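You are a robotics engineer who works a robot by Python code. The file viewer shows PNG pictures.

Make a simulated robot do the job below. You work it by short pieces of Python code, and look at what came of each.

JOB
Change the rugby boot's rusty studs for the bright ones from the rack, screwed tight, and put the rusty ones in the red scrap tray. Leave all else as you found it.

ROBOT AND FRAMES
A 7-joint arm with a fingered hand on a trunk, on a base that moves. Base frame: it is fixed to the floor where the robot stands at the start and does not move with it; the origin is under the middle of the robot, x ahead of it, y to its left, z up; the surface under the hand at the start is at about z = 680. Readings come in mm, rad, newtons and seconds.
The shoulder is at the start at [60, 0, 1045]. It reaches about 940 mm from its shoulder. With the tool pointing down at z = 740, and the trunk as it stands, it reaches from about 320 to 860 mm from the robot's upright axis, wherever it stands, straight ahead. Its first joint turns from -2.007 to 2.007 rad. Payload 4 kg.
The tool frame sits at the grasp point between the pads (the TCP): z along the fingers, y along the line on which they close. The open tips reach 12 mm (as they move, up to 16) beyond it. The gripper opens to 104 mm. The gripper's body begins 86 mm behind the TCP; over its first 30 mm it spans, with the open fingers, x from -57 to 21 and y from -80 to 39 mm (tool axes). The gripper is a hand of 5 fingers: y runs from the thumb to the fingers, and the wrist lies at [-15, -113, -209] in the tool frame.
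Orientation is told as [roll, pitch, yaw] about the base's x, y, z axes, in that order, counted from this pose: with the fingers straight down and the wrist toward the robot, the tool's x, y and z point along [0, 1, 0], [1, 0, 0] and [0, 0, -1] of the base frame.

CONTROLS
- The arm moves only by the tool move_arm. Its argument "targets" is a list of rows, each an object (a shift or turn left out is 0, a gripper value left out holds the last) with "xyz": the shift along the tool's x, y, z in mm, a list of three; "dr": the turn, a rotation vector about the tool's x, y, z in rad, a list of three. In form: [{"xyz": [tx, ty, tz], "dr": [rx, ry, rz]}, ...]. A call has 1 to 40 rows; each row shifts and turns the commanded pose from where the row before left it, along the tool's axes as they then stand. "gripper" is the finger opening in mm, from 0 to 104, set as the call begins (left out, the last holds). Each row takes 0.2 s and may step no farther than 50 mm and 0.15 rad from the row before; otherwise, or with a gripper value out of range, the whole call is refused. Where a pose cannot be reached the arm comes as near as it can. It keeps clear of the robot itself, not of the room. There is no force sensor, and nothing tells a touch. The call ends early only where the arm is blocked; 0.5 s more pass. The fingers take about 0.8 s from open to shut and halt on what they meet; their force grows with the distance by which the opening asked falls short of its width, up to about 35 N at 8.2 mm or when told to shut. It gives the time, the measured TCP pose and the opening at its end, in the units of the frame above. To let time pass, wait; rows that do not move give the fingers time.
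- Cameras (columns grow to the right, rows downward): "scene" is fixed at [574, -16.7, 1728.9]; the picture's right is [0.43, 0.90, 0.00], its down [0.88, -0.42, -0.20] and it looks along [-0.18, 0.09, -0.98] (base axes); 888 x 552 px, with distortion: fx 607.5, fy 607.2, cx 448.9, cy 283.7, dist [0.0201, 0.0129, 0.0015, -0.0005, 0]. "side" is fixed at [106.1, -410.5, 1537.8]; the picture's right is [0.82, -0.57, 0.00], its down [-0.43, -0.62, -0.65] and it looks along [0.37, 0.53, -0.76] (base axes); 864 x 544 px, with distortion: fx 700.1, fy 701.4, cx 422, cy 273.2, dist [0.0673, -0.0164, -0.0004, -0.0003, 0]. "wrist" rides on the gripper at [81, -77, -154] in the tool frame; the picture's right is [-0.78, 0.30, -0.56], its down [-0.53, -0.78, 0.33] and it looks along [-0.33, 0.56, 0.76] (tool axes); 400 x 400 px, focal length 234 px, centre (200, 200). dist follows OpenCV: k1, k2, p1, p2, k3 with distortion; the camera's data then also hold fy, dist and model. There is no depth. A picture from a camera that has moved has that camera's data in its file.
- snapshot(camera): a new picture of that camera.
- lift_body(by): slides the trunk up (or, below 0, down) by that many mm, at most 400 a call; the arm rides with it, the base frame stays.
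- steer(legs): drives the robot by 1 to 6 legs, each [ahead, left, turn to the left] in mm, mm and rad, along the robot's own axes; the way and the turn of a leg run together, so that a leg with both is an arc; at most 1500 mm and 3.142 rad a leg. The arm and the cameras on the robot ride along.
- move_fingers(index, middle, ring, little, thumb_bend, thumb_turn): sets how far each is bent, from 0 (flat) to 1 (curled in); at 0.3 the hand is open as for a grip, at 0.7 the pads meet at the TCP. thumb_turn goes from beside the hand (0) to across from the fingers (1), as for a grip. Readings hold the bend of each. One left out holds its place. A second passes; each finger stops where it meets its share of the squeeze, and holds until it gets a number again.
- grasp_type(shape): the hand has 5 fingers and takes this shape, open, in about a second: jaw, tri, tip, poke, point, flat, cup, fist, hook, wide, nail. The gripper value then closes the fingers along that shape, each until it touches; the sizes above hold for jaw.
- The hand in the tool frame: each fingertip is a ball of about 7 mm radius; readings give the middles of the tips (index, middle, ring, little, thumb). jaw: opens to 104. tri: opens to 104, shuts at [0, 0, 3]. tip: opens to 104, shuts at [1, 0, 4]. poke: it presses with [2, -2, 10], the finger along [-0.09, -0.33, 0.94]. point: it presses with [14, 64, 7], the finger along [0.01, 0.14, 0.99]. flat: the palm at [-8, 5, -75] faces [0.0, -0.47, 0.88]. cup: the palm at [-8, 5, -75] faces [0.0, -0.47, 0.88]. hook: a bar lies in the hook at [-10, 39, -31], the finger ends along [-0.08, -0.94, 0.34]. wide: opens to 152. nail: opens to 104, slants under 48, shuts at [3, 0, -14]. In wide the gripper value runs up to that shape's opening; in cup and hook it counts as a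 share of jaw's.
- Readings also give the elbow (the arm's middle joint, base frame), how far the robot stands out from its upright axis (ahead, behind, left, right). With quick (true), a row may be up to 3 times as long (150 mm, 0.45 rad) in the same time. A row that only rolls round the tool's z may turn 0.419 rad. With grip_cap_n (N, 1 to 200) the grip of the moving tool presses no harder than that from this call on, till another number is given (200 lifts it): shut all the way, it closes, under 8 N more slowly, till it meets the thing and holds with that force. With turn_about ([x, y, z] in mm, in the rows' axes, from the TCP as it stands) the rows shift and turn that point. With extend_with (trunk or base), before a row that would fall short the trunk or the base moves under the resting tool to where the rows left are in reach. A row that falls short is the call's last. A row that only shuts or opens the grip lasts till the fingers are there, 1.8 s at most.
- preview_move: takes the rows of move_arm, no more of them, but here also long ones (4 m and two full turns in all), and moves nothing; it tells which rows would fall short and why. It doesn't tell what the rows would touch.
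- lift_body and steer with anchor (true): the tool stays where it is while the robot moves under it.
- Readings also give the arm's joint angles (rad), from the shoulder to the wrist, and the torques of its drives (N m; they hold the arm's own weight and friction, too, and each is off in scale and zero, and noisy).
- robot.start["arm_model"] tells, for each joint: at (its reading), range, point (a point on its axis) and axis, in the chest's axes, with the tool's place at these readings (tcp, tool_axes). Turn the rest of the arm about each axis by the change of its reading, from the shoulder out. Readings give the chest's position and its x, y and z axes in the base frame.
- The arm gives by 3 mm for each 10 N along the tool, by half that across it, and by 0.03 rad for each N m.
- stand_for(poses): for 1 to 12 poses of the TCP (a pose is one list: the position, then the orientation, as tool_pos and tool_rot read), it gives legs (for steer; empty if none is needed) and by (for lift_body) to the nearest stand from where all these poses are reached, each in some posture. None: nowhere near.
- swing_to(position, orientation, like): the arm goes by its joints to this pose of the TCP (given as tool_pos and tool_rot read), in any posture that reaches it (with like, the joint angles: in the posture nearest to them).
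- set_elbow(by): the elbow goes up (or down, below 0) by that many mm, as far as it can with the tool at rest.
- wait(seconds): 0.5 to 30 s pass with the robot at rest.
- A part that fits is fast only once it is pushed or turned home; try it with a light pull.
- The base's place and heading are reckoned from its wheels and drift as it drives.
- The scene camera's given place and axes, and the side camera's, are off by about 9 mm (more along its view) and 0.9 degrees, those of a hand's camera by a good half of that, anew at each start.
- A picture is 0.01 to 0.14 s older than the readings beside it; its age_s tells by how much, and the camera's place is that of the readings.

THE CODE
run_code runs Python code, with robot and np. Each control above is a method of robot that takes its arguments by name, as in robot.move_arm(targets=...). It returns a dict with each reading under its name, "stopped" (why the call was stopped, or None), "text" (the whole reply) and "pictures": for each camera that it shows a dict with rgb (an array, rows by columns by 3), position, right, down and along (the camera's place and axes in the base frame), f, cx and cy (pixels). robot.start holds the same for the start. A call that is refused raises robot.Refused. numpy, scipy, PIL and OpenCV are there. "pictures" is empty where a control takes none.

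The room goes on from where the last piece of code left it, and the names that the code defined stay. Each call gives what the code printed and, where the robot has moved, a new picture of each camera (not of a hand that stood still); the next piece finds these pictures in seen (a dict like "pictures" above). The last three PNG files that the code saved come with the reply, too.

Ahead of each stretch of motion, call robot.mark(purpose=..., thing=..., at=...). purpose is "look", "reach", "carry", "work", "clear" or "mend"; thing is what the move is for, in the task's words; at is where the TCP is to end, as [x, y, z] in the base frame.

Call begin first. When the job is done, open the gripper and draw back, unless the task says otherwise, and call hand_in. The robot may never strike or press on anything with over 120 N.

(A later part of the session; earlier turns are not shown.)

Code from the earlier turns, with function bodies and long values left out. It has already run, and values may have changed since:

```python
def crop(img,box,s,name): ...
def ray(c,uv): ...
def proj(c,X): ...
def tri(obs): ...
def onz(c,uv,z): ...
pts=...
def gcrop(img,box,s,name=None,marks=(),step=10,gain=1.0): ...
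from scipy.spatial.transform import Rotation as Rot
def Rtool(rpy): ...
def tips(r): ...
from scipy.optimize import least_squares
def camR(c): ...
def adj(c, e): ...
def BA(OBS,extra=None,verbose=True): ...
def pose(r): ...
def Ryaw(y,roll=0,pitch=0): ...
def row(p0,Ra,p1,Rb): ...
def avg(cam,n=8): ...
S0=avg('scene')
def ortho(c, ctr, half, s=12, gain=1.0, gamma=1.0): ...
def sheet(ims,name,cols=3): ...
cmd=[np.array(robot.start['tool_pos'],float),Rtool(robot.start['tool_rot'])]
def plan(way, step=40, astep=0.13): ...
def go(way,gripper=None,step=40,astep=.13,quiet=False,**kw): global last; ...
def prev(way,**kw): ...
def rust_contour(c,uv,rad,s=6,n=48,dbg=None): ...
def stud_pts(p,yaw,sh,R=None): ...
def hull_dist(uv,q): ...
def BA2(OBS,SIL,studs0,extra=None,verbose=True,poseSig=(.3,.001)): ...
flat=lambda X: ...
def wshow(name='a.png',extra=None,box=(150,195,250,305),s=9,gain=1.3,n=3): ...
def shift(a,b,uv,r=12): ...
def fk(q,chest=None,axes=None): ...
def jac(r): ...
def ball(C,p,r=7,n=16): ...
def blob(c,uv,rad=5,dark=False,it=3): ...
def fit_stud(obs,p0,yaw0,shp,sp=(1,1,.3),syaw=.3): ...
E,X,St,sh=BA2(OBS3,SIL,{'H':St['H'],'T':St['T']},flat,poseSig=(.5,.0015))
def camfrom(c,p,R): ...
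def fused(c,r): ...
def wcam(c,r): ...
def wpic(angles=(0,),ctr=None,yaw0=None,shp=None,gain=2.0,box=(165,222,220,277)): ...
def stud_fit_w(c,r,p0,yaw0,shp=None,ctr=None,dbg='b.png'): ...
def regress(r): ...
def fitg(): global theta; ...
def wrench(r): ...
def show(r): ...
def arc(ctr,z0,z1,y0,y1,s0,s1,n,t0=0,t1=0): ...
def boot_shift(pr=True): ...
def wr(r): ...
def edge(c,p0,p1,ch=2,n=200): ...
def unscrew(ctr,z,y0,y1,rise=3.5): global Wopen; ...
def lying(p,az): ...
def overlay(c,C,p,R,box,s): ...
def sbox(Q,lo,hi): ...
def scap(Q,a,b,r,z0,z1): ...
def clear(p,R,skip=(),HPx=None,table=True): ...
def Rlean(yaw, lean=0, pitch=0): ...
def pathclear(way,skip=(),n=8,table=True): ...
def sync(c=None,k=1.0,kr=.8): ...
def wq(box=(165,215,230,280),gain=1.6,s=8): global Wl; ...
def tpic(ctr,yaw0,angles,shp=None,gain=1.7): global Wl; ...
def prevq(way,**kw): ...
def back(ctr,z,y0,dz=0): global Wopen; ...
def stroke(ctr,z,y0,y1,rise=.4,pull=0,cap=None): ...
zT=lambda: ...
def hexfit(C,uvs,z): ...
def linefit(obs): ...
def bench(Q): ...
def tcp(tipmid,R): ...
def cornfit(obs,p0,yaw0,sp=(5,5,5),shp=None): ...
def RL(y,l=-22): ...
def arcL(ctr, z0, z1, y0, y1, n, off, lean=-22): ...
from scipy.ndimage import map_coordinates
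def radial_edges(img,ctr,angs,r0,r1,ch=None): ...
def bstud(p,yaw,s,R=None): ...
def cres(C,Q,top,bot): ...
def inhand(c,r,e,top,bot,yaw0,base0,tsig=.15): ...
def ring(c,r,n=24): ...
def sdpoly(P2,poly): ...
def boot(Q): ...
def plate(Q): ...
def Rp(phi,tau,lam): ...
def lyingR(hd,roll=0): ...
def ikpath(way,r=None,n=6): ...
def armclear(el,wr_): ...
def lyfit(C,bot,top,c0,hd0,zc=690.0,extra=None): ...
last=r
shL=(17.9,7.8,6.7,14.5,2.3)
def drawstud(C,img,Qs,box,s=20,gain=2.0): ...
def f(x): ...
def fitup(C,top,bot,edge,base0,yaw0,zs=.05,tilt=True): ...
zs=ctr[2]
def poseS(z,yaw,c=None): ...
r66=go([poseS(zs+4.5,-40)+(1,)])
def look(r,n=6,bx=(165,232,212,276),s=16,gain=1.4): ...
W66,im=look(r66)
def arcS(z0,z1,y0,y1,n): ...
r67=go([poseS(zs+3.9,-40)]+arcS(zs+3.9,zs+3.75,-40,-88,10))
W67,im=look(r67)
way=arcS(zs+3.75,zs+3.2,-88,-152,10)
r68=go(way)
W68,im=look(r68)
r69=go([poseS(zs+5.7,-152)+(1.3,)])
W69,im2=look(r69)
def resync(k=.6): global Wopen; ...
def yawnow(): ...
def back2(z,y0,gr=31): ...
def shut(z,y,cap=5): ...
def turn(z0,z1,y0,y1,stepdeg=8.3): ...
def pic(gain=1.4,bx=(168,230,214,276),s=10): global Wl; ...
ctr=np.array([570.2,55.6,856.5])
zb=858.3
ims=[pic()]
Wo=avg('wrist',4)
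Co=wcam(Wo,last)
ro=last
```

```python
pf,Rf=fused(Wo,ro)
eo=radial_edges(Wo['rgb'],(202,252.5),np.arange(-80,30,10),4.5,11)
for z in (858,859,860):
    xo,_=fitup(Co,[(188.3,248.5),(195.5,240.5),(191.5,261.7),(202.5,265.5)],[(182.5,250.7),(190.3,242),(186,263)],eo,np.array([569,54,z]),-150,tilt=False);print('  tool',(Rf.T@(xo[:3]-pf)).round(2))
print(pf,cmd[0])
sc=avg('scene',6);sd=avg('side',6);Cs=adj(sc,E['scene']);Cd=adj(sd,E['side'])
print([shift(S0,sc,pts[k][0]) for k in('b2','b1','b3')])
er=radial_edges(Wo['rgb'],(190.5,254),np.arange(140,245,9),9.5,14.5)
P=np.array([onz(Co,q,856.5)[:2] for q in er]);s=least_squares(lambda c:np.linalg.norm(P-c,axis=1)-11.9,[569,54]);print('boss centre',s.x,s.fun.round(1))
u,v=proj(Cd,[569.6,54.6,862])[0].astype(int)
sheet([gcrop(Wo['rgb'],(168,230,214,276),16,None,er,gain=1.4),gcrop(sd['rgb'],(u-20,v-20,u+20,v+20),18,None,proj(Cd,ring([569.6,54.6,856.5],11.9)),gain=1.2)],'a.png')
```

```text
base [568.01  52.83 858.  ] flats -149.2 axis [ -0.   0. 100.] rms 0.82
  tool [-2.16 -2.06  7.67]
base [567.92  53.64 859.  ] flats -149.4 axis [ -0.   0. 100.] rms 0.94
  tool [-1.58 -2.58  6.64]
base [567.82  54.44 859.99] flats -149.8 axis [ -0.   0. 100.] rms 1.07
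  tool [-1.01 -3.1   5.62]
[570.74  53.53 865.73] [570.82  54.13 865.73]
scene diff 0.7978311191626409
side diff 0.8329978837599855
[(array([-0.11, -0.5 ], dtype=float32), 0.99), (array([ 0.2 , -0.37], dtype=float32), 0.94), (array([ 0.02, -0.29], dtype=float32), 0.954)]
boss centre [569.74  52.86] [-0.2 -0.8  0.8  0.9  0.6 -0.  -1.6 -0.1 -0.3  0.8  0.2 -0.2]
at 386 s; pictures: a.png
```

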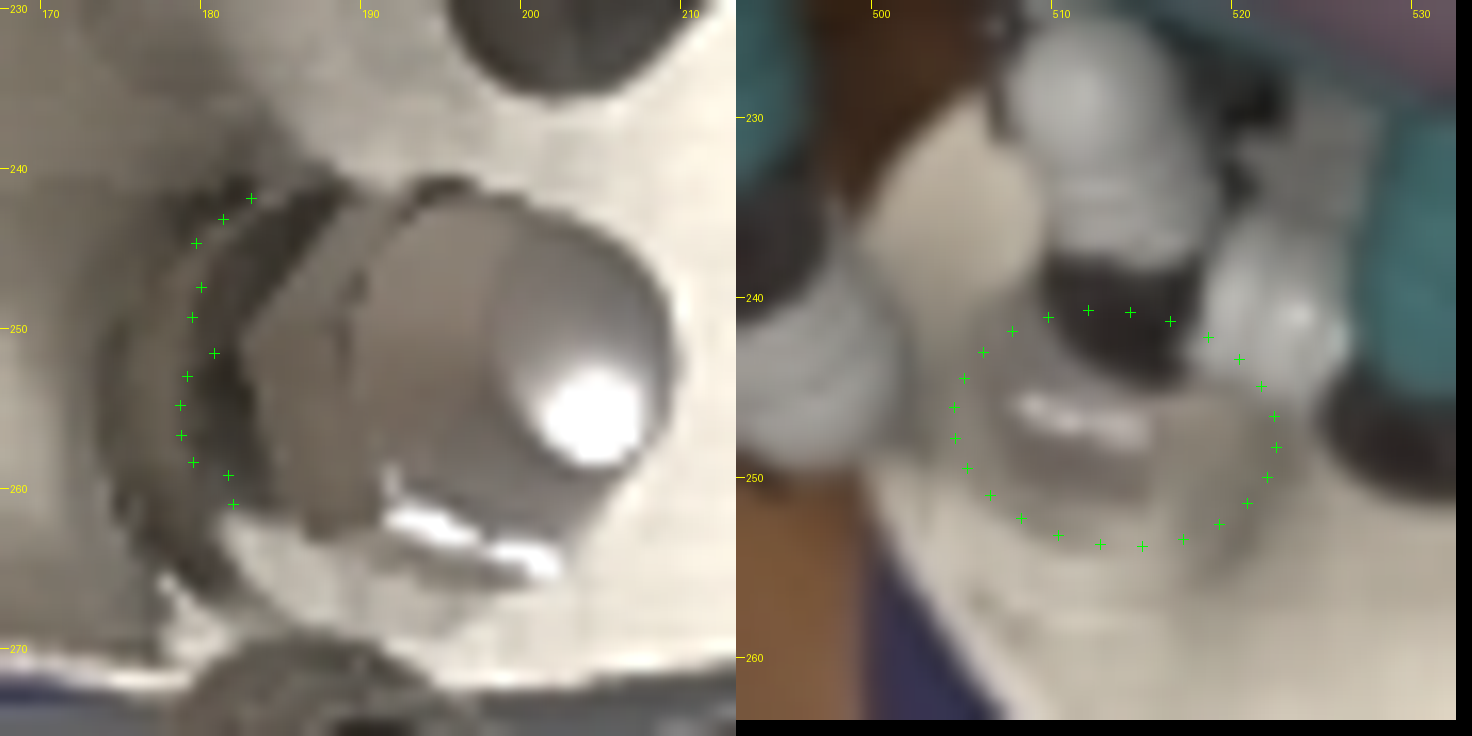

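```python
ctr=np.array([568.5,54.3,856.5]);ims=[];NT=112
for k in range(3):
    if k: back2(zb,-35);ims.append(pic())
    y0=-37 if k==0 else -35
    shut(zb,y0);r=turn(zb,zb-.2,y0,-153);zb-=.2;NT+=115;ims.append(pic())
    ft=np.array(r['fingertips'])
    if not 26<np.linalg.norm(ft[0]-ft[4])<34 or abs(ft[4][0])>3: print('check');break
sheet(ims,'a.png',3)
```

```text
turn to -153 tips [1.3, 12.8, 4.2] [-1.1, -17.7, 2.8] F [ 1.9  0.2 -0.7] Tz -0.20 t 390.3  
back: drift [ 0.1  0.3 -0.3] t 394.9
  turn to -153 tips [-0.1, 13.7, 4.0] [0.4, -17.4, 3.7] F [ 3.2  0.4 -1.2] Tz -0.28 t 399.5  
back: drift [ 0.5 -1.4  2.1] t 404.0
  turn to -153 tips [1.3, 12.5, 4.4] [1.1, -16.9, 3.5] F [ 2.  -0.3 -1.2] Tz -0.28 t 408.4
at 408 s; pictures: scene, wrist, side, a.png
```

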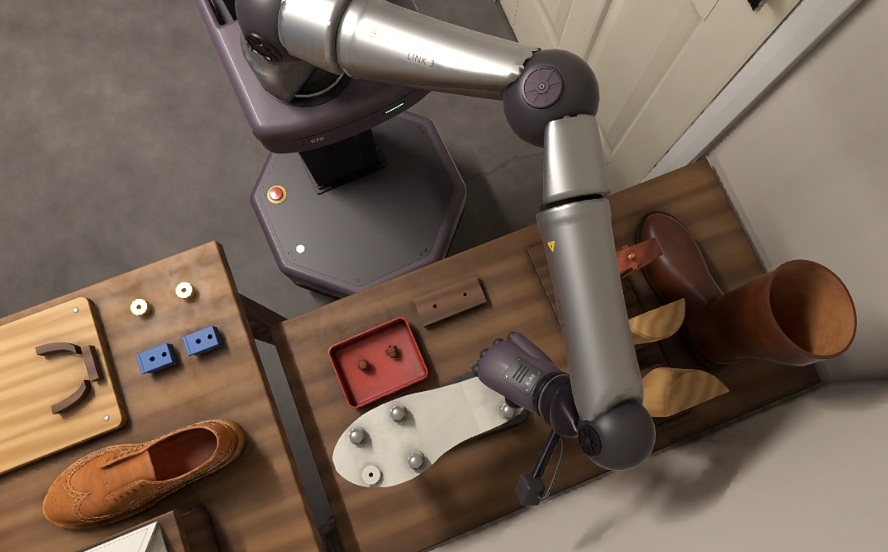

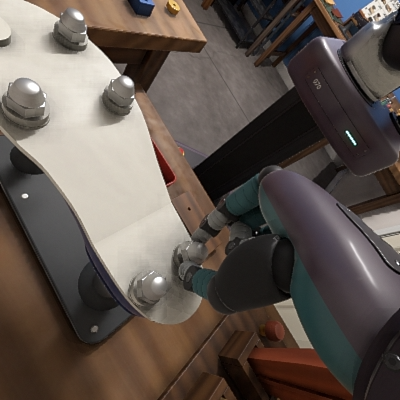

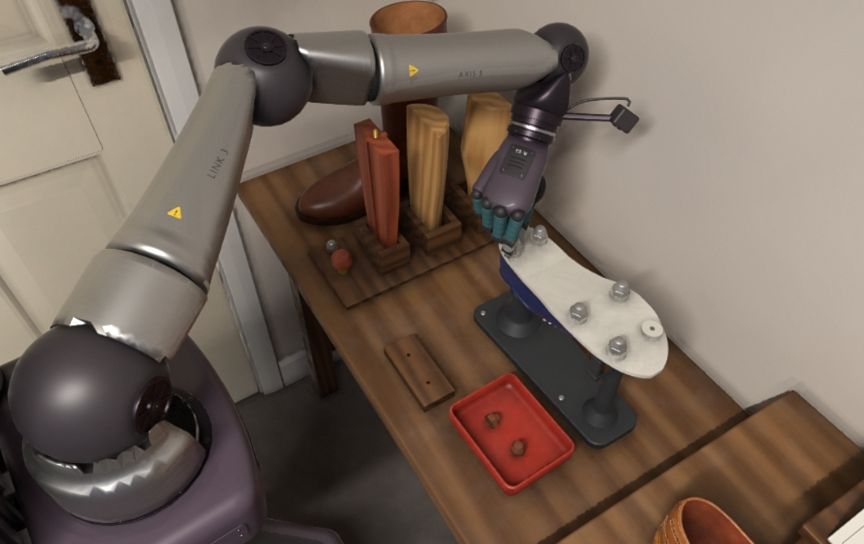

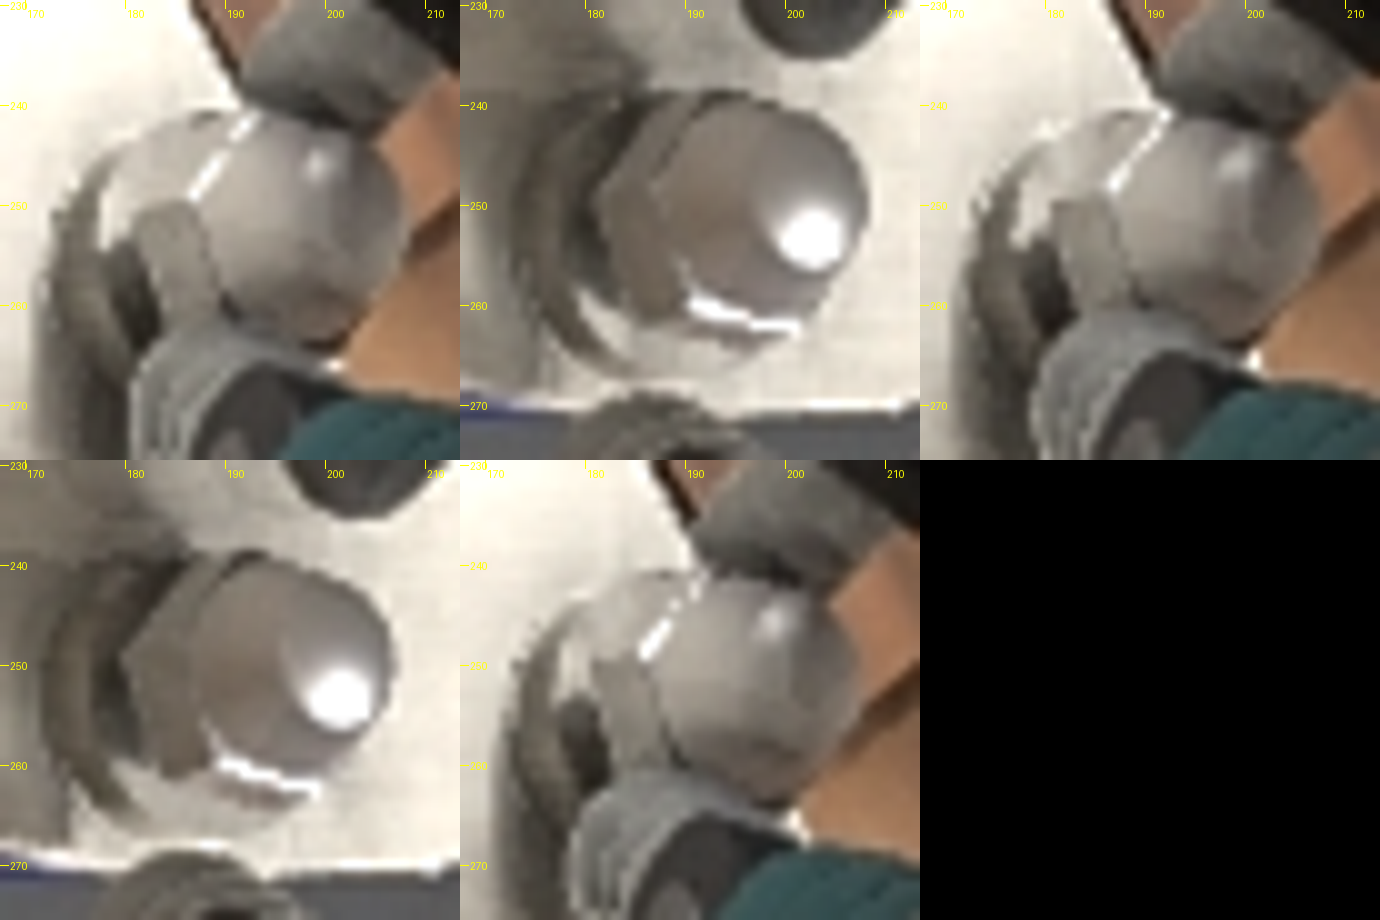

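```python
back2(zb-.6,-35);zb-=.6
Wo2=avg('wrist',6);ro2=last
def sink(Wa_,ra_,Wb_,rb_,Pst,Pnb):
    Ca_,Cb_=wcam(Wa_,ra_),wcam(Wb_,rb_);out=[]
    for P,rad in ((Pst,8),(Pnb,11)):
        ua,ub=proj(Ca_,P)[0],proj(Cb_,P)[0];s=shift(Wa_,Wb_,ua,rad);out.append(s[0]-(ub-ua));cc=s[1]
    dz=proj(Cb_,np.array(Pst)+[0,0,1])[0]-proj(Cb_,Pst)[0];d=out[0]-out[1]
    return round(float(d@dz/(dz@dz)),2),d.round(2),np.round(out,2)
print(sink(Wo,ro,Wo2,ro2,[568.5,53.5,873],[612,52,868]))
sheet([gcrop(Wo['rgb'],(165,188,215,276),10,None,gain=1.4),gcrop(Wo2['rgb'],(165,188,215,276),10,None,gain=1.4)],'a.png')
```

```text
back: drift [-0.6  0.2 -0.2] t 412.9
wrist diff 4.047166666666667
(-0.4, array([-0.58, -0.7 ]), array([[-1.98, -0.44],
       [-1.4 ,  0.25]]))
at 413 s; pictures: scene, wrist, side, a.png
```

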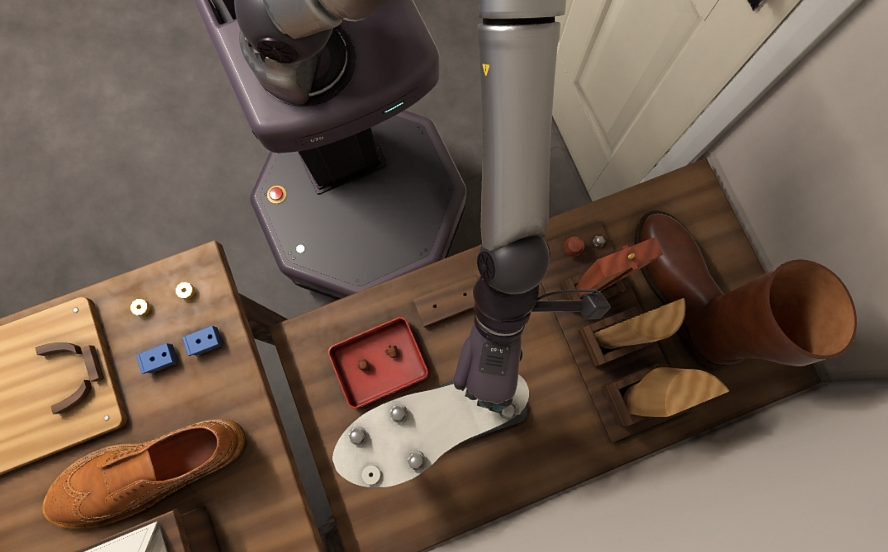

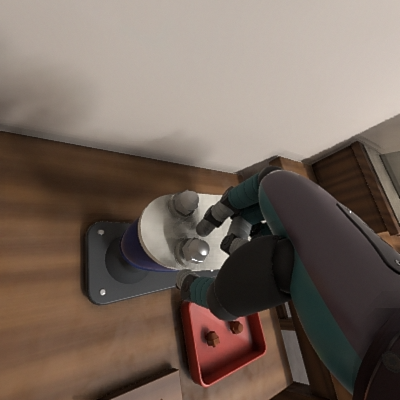

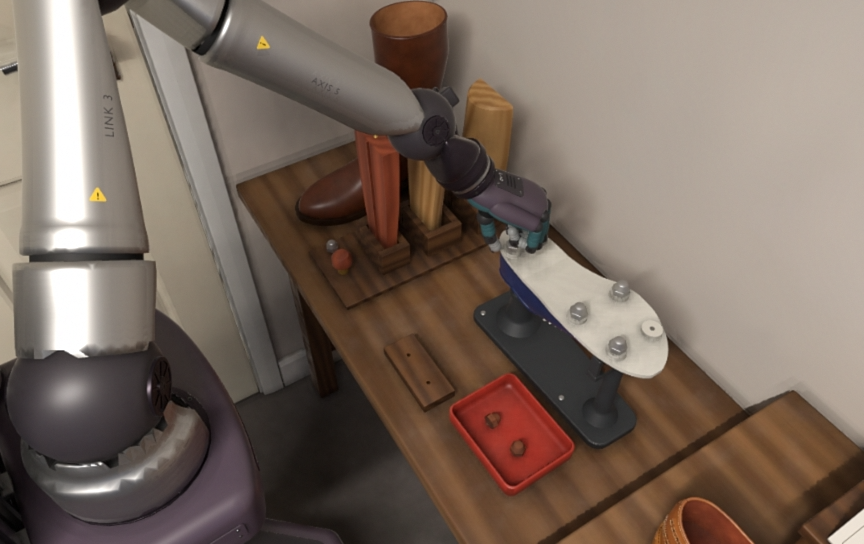

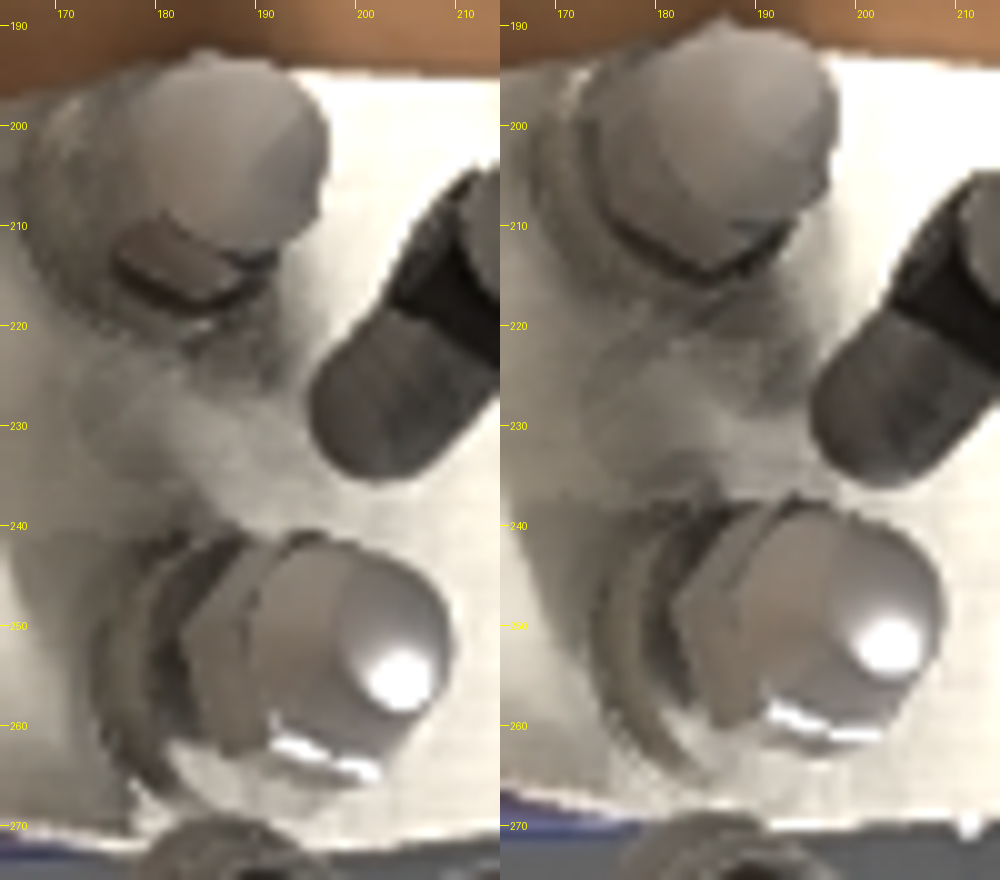

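```python
ims=[]
for k in range(6):
    if k: back2(zb,-35);ims.append(pic(s=7))
    shut(zb,-35);r=turn(zb,zb-.26,-35,-153.5);zb-=.26;NT+=118;ims.append(pic(s=7))
    ft=np.array(r['fingertips'])
    if not 26<np.linalg.norm(ft[0]-ft[4])<34 or abs(ft[4][0])>3 or 'out of reach' in r['text']: print('check');break
print(NT,zb);sheet(ims,'a.png',4)
```

```text
turn to -153.5 tips [1.0, 12.0, 5.6] [0.2, -17.1, 3.0] F [ 2.9  1.4 -0.8] Tz -0.26 t 417.4  
back: drift [ 0.9 -2.1  0.7] t 422.0
  turn to -153.5 tips [0.1, 12.7, 3.5] [-0.1, -16.1, 3.2] F [ 0.6 -0.5 -1.6] Tz -0.21 t 426.4  
back: drift [-0.7  0.7  0.3] t 430.8
  turn to -153.5 tips [1.7, 11.3, 5.2] [-0.9, -16.9, 2.7] F [ 2.2 -0.3 -1.6] Tz -0.28 t 435.3  
back: drift [-1.1 -0.5  0.9] t 439.7
  turn to -153.5 tips [1.0, 12.5, 4.3] [0.3, -17.7, 3.0] F [ 1.2 -1.1 -1.2] Tz -0.26 t 444.2  
back: drift [0.6 0.3 1.4] t 448.8
  turn to -153.5 tips [1.1, 11.6, 3.4] [0.8, -17.1, 3.5] F [ 2.2 -0.4 -2. ] Tz -0.26 t 453.2  
back: drift [-0.7  0.4  1.1] t 457.7
  turn to -153.5 tips [1.3, 12.3, 5.0] [0.5, -16.8, 3.1] F [ 3.4 -1.2 -0.9] Tz -0.23 t 462.1  
1165 855.5399999999998
at 462 s; pictures: scene, wrist, side, a.png
```

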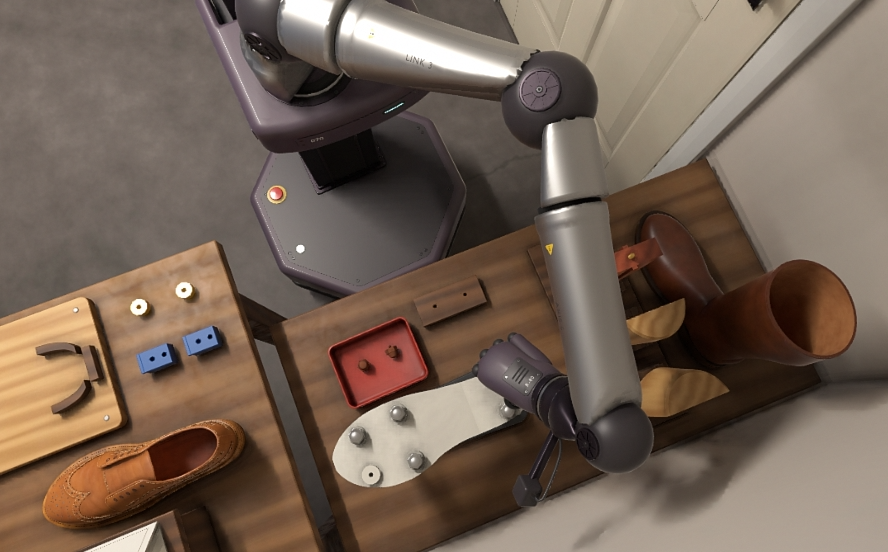

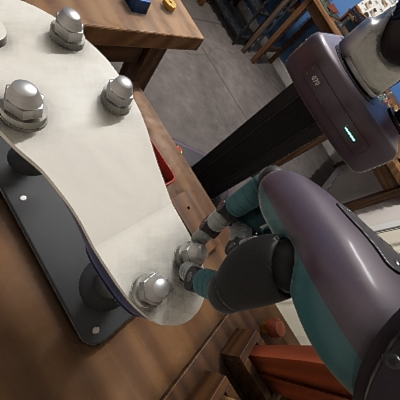

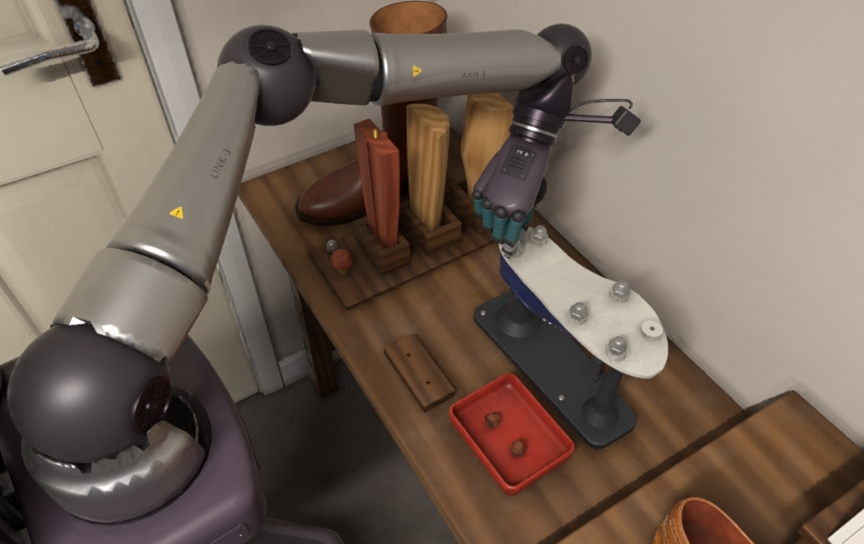

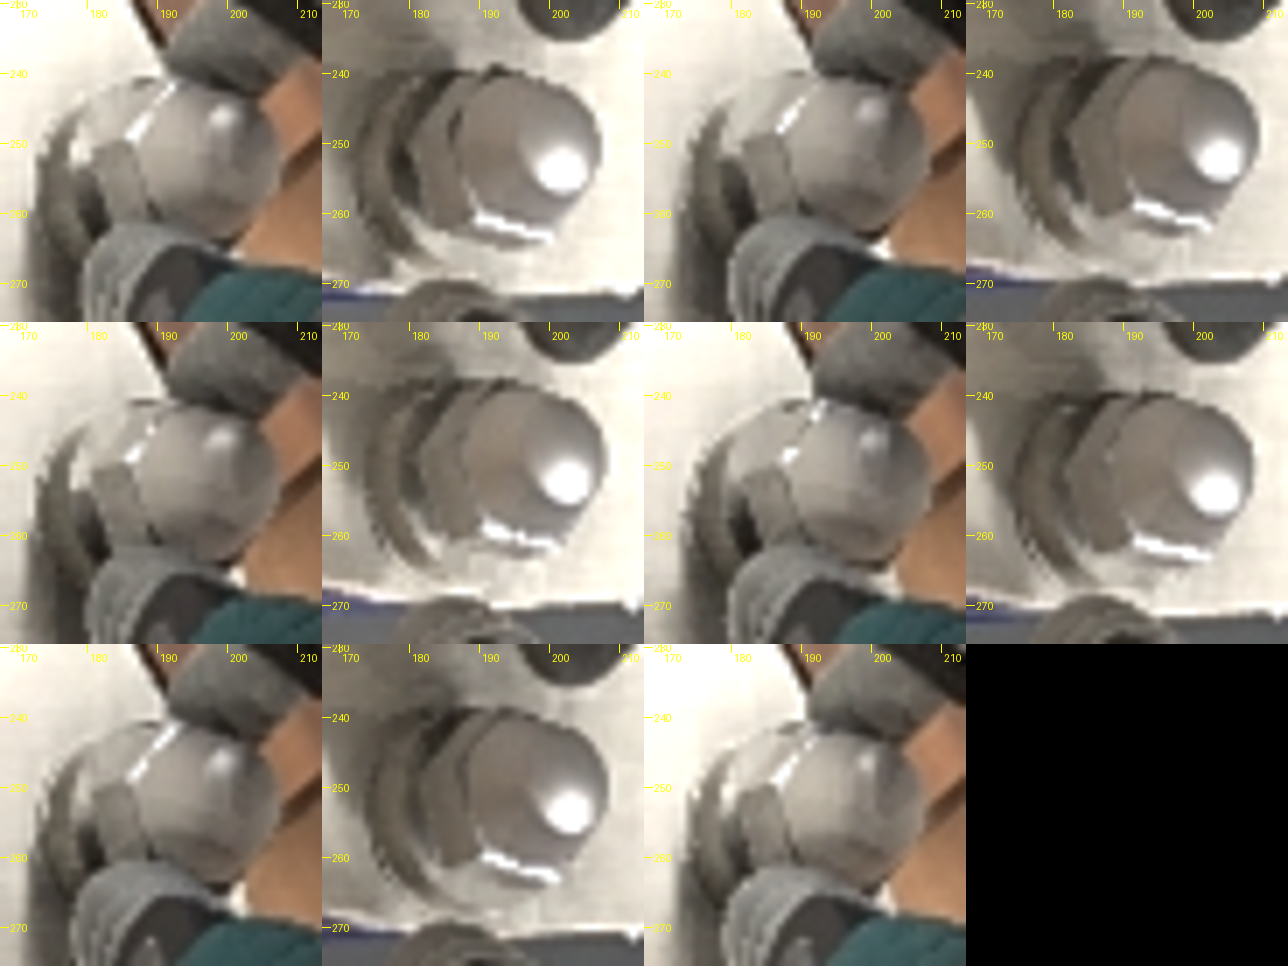

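```python
NT=1190
back2(zb,-35)
Wo3=avg('wrist',8);ro3=last
print(sink(Wo,ro,Wo3,ro3,[568.5,53.5,873],[612,52,868]),sink(Wo2,ro2,Wo3,ro3,[568.5,53.5,872],[612,52,868]))
b7=(168,230,214,272)
sheet([gcrop(w_['rgb'],b7,14,None,gain=1.7,step=5) for w_ in (Wo,Wo2,Wo3)],'a.png')
```

```text
back: drift [-0.1 -1.8  0.3] t 466.7
wrist diff 5.9392875
(-1.19, array([-1.23, -0.59]), array([[-2.13, -0.01],
       [-0.9 ,  0.59]])) (-2.1, array([-1.68,  0.27]), array([[-0.35,  0.43],
       [ 1.33,  0.16]]))
at 467 s; pictures: scene, wrist, side, a.png
```

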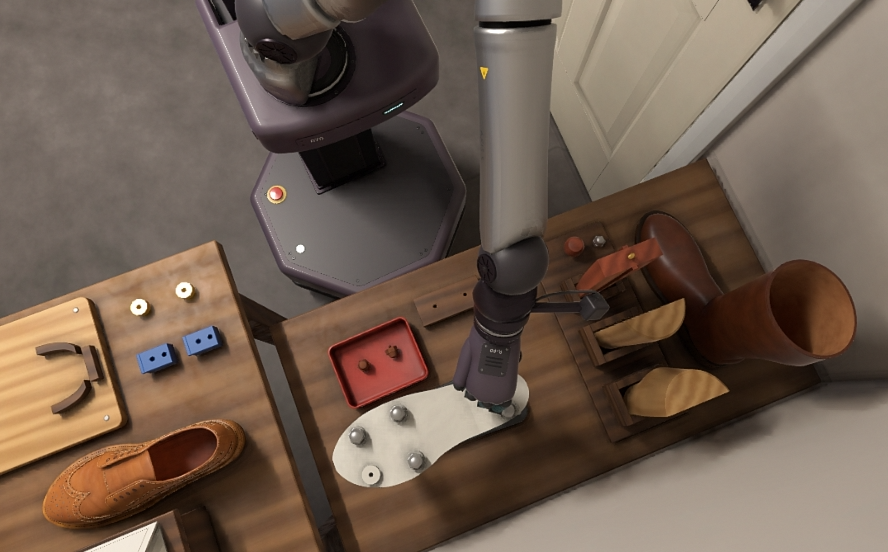

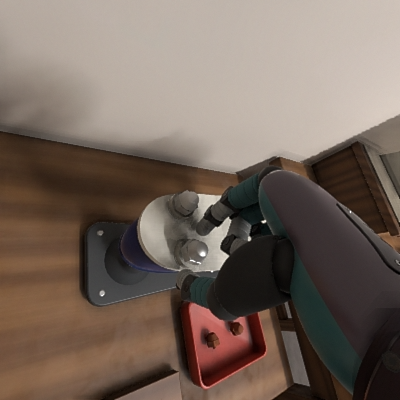

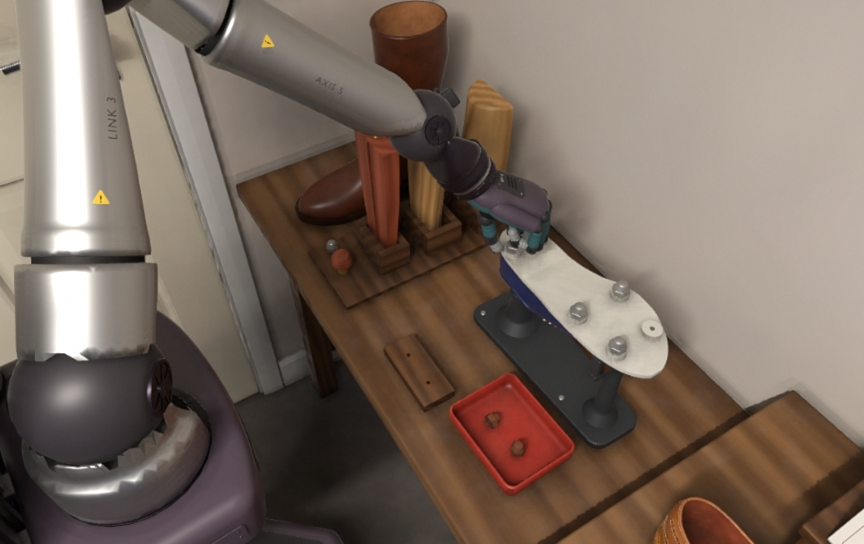

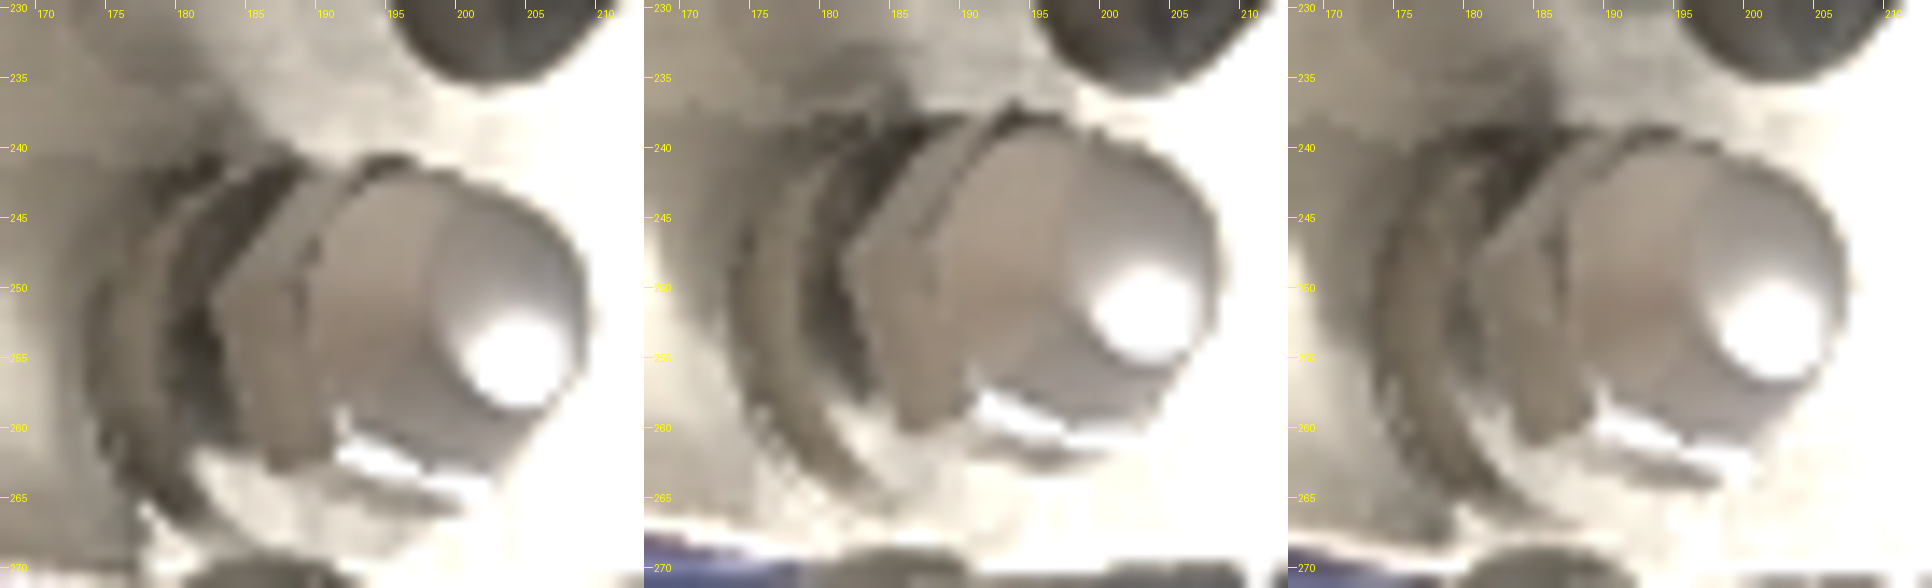

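```python
shut(zb,-35);ims=[pic(s=12)]
r=turn(zb,zb-.1,-35,-68);ims.append(pic(s=12));zb-=.1
sheet(ims,'a.png',4)
```

```text
turn to -68 tips [0.6, 12.3, 4.5] [-1.0, -15.8, 2.6] F [ 1.2 -2.7  2.2] Tz -0.12 t 468.9
at 469 s; pictures: scene, wrist, side, a.png
```

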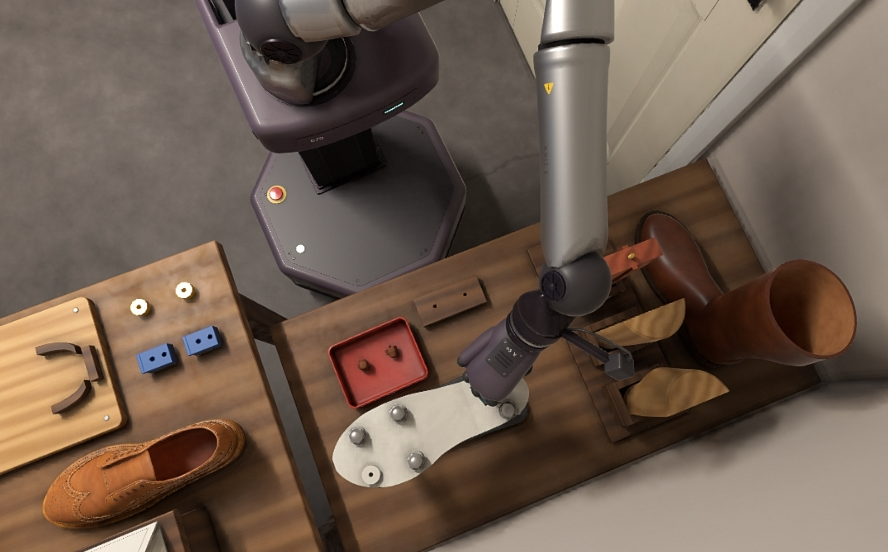

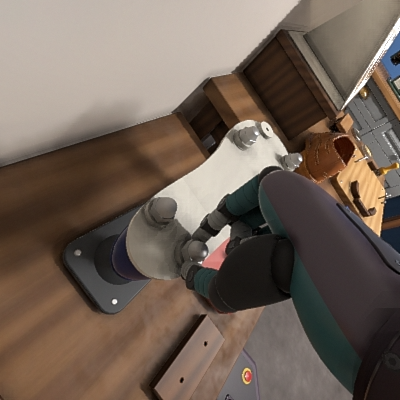

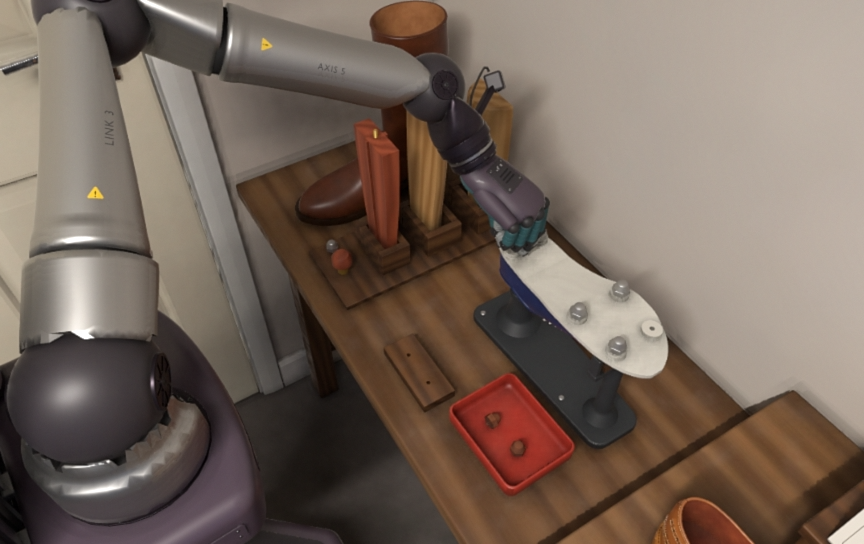

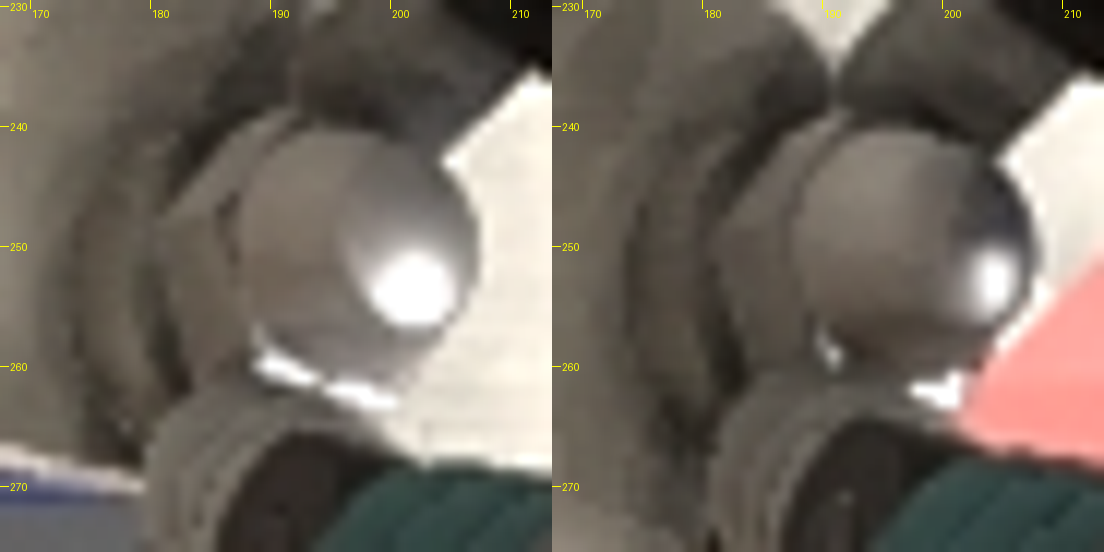

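```python
from scipy.ndimage import gaussian_filter
from scipy.optimize import minimize
def hexangle(W,r,zt=7.4,thumb=True,rng=range(-30,30,3)):
    C=wcam(W,r);pf,Rf=fused(W,r);b0=pf+Rf@np.array([0,-1.5,zt]);yw=np.degrees(np.arctan2(Rf[1,1],Rf[0,1]))
    g=np.log(W['rgb'][215:290,160:230].astype(float).mean(2).clip(20,190));gy,gx=np.gradient(gaussian_filter(g,.5))
    vd=C['position']-b0;vd[2]=0;vd/=np.linalg.norm(vd);side=np.array([-vd[1],vd[0],0]);best=[]
    t=np.linspace(.12,.88,7)[:,None]
    for a in rng:
        Q=stud_pts(np.zeros(3),np.radians(yw+a),(17.9,7.8,6,15))[:12];P=[];D=[]
        for k in range(6):
            k2=(k+1)%6;m=(Q[k]+Q[k2])/2;m[2]=0;c=m@vd/np.linalg.norm(m)
            segs=[(k,k2)] if c>.1 else []
            if c>-.5: segs.append((6+k,6+k2))
            if Q[k]@vd>-1: segs.append((k,6+k))
            for i,j in segs:
                n=7 if j-i!=6 else 3;tt=t if n==7 else t[[1,3,5]];P.append(Q[i]+(Q[j]-Q[i])*tt);D.append(np.tile(Q[j]-Q[i],(n,1)))
        P=np.vstack(P);D=np.vstack(D);uv=proj(C,P+b0);d=proj(C,P+b0+D*.01)-uv;d/=np.linalg.norm(d,axis=1)[:,None];nrm=np.c_[-d[:,1],d[:,0]]
        keep=(np.hypot(uv[:,0]-189,uv[:,1]-271)>11) if thumb else np.ones(len(uv),bool)
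        uv,nrm=uv[keep],nrm[keep];sc_=[]
        for du in np.arange(-2,2.1,.5):
            for dv in np.arange(-2.5,2.6,.5):
                co=[uv[:,1]+dv-215,uv[:,0]+du-160];X_=map_coordinates(gx,co,order=1);Y_=map_coordinates(gy,co,order=1)
                al=np.abs(X_*nrm[:,0]+Y_*nrm[:,1]);tg=np.abs(-X_*nrm[:,1]+Y_*nrm[:,0]);sc_.append((np.mean(np.minimum(al,.15)-np.minimum(tg,.15)*.8),du,dv))
        best.append((max(sc_),a))
    best.sort(reverse=True);(s_,du,dv),a=best[0]
    return a,round(yw+a,1),round(s_,3),du,dv,[b[1] for b in best[1:4]]
for nm,(W,r,th) in dict(W66=(W66,r66,1),W67=(W67,r67,1),W68=(W68,r68,1),Wo=(Wo,ro,0),Wo2=(Wo2,ro2,0),Wo3=(Wo3,ro3,0),now=(Wl,last,1)).items(): print(nm,hexangle(W,r,thumb=th))
```

```text
W66 (3, np.float64(-36.9), np.float64(0.068), np.float64(-1.0), np.float64(1.0), [0, 6, -3])
W67 (6, np.float64(-82.1), np.float64(0.071), np.float64(-0.5), np.float64(1.5), [3, 9, 12])
W68 (0, np.float64(-152.2), np.float64(0.051), np.float64(1.5), np.float64(2.5), [3, 6, 9])
Wo (9, np.float64(-28.2), np.float64(0.079), np.float64(2.0), np.float64(2.0), [6, 12, 3])
Wo2 (12, np.float64(-22.8), np.float64(0.081), np.float64(1.5), np.float64(-1.0), [9, 6, 15])
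Wo3 (9, np.float64(-25.9), np.float64(0.07), np.float64(-0.5), np.float64(0.0), [6, 12, 3])
now (15, np.float64(-53.0), np.float64(0.069), np.float64(0.5), np.float64(0.0), [12, 9, 6])
at 469 s; pictures: none, as the robot has not moved
```

```python
def creep(y,yend,stepy=21,lim=20):
    global zb
    ims=[]
    while y>yend+1:
        y1=max(y-stepy,yend);r=turn(zb,zb-.055,y,y1);zb-=.055;y=y1
        ims.append(pic(s=9));a=hexangle(Wl,r,rng=range(-6,54,3));print('   lag',a)
        if a[0]>lim or a[0]<-3: break
    sheet(ims,'a.png',4);return y
y=creep(-68,-153)
```

```text
turn to -89 tips [0.8, 12.9, 3.9] [-0.7, -15.0, 3.1] F [ 1.8 -1.9  1. ] Tz -0.16 t 470.1  
   lag (15, np.float64(-74.1), np.float64(0.07), np.float64(0.0), np.float64(1.0), [6, 18, 3])
  turn to -110 tips [0.8, 12.9, 3.9] [-0.7, -15.0, 3.1] F [ 0.2 -2.1  2.4] Tz -0.19 t 471.2  
   lag (15, np.float64(-95.2), np.float64(0.068), np.float64(0.0), np.float64(0.5), [21, 12, 6])
  turn to -131 tips [0.8, 12.9, 3.9] [-0.7, -15.0, 3.1] F [ 1.2 -2.4 -0.6] Tz -0.22 t 472.3  
   lag (15, np.float64(-116.0), np.float64(0.062), np.float64(0.0), np.float64(0.5), [9, 12, 6])
  turn to -152 tips [0.9, 12.2, 5.2] [0.7, -15.5, 3.2] F [ 2.5 -0.5 -1.6] Tz -0.28 t 473.4  
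   lag (3, np.float64(-148.9), np.float64(0.055), np.float64(-1.0), np.float64(1.0), [6, 9, 21])
at 473 s; pictures: scene, wrist, side, a.png
```

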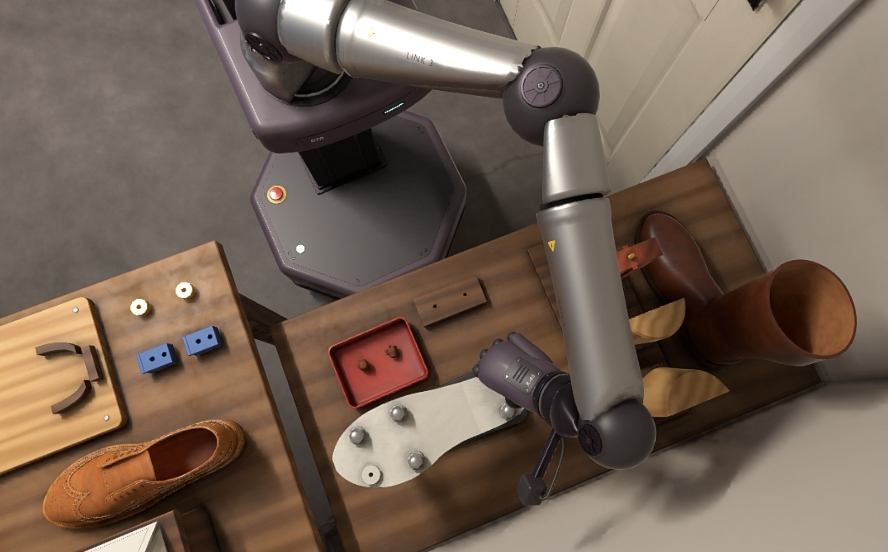

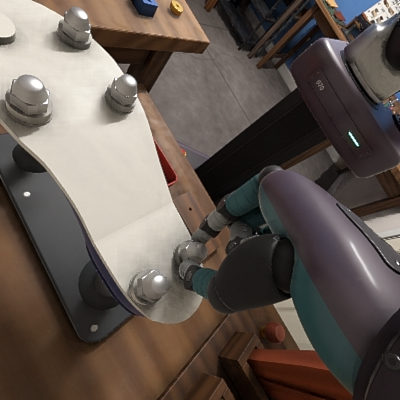

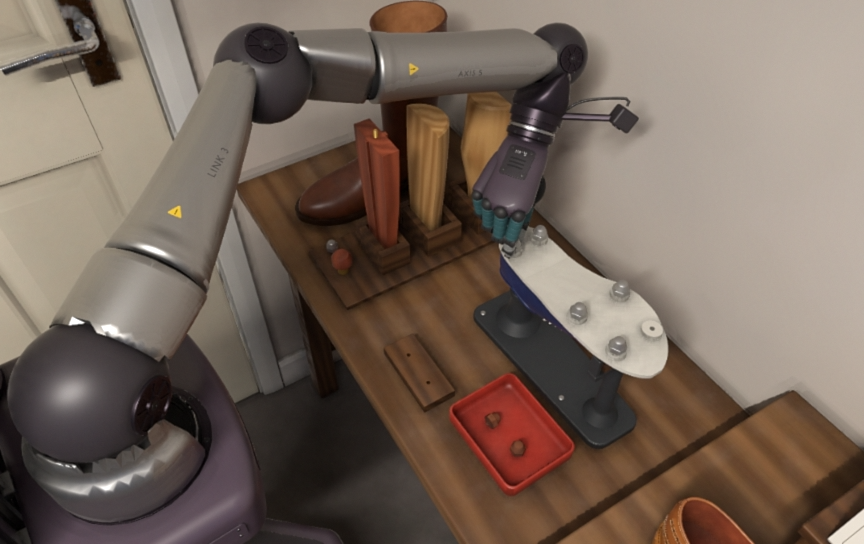

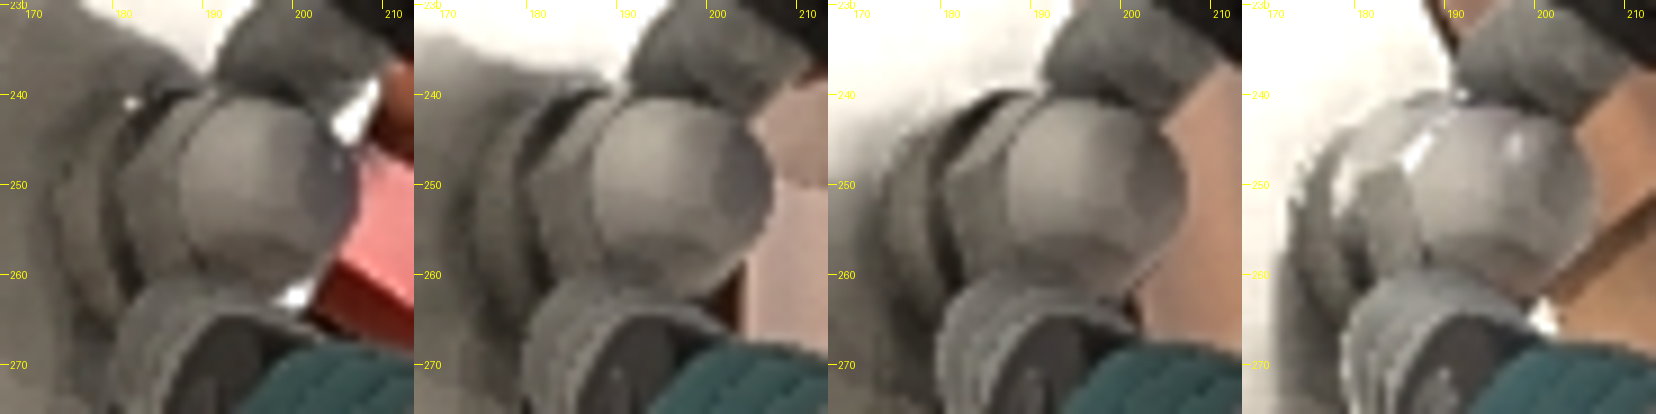

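```python
NT=1310
back2(zb,-35);print(hexangle(Wopen,last,thumb=False))
shut(zb,-35);y=creep(-35,-153,stepy=24,lim=20)
```

```text
back: drift [1.1 0.6 0.9] t 477.9
(12, np.float64(-23.1), np.float64(0.074), np.float64(1.5), np.float64(0.0), [9, -30, 24])
  turn to -59 tips [1.5, 13.3, 3.5] [-0.8, -15.9, 3.1] F [-0.2  0.4  1.9] Tz -0.11 t 480.0  
   lag (15, np.float64(-44.0), np.float64(0.068), np.float64(0.0), np.float64(0.5), [12, 9, 18])
  turn to -83 tips [1.5, 13.3, 3.5] [0.6, -16.6, 3.4] F [ 0.4 -1.6  0.5] Tz -0.12 t 481.2  
   lag (3, np.float64(-80.2), np.float64(0.072), np.float64(-1.0), np.float64(0.5), [6, 12, 9])
  turn to -107 tips [1.5, 13.3, 3.5] [-0.1, -16.0, 3.4] F [ 2.  -0.2  2.8] Tz -0.19 t 482.3  
   lag (18, np.float64(-88.9), np.float64(0.073), np.float64(0.5), np.float64(0.5), [15, 12, 9])
  turn to -131 tips [1.5, 13.3, 3.5] [-0.1, -16.0, 3.4] F [2.  0.7 0.7] Tz -0.25 t 483.4  
   lag (18, np.float64(-112.9), np.float64(0.072), np.float64(1.0), np.float64(1.0), [15, 21, 12])
  turn to -153 tips [1.5, 13.3, 3.5] [-1.5, -15.9, 3.1] F [ 1.7  0.3 -0. ] Tz -0.31 t 484.4  
   lag (15, np.float64(-137.8), np.float64(0.058), np.float64(-0.5), np.float64(2.0), [24, 33, 30])
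at 484 s; pictures: scene, wrist, side, a.png
```

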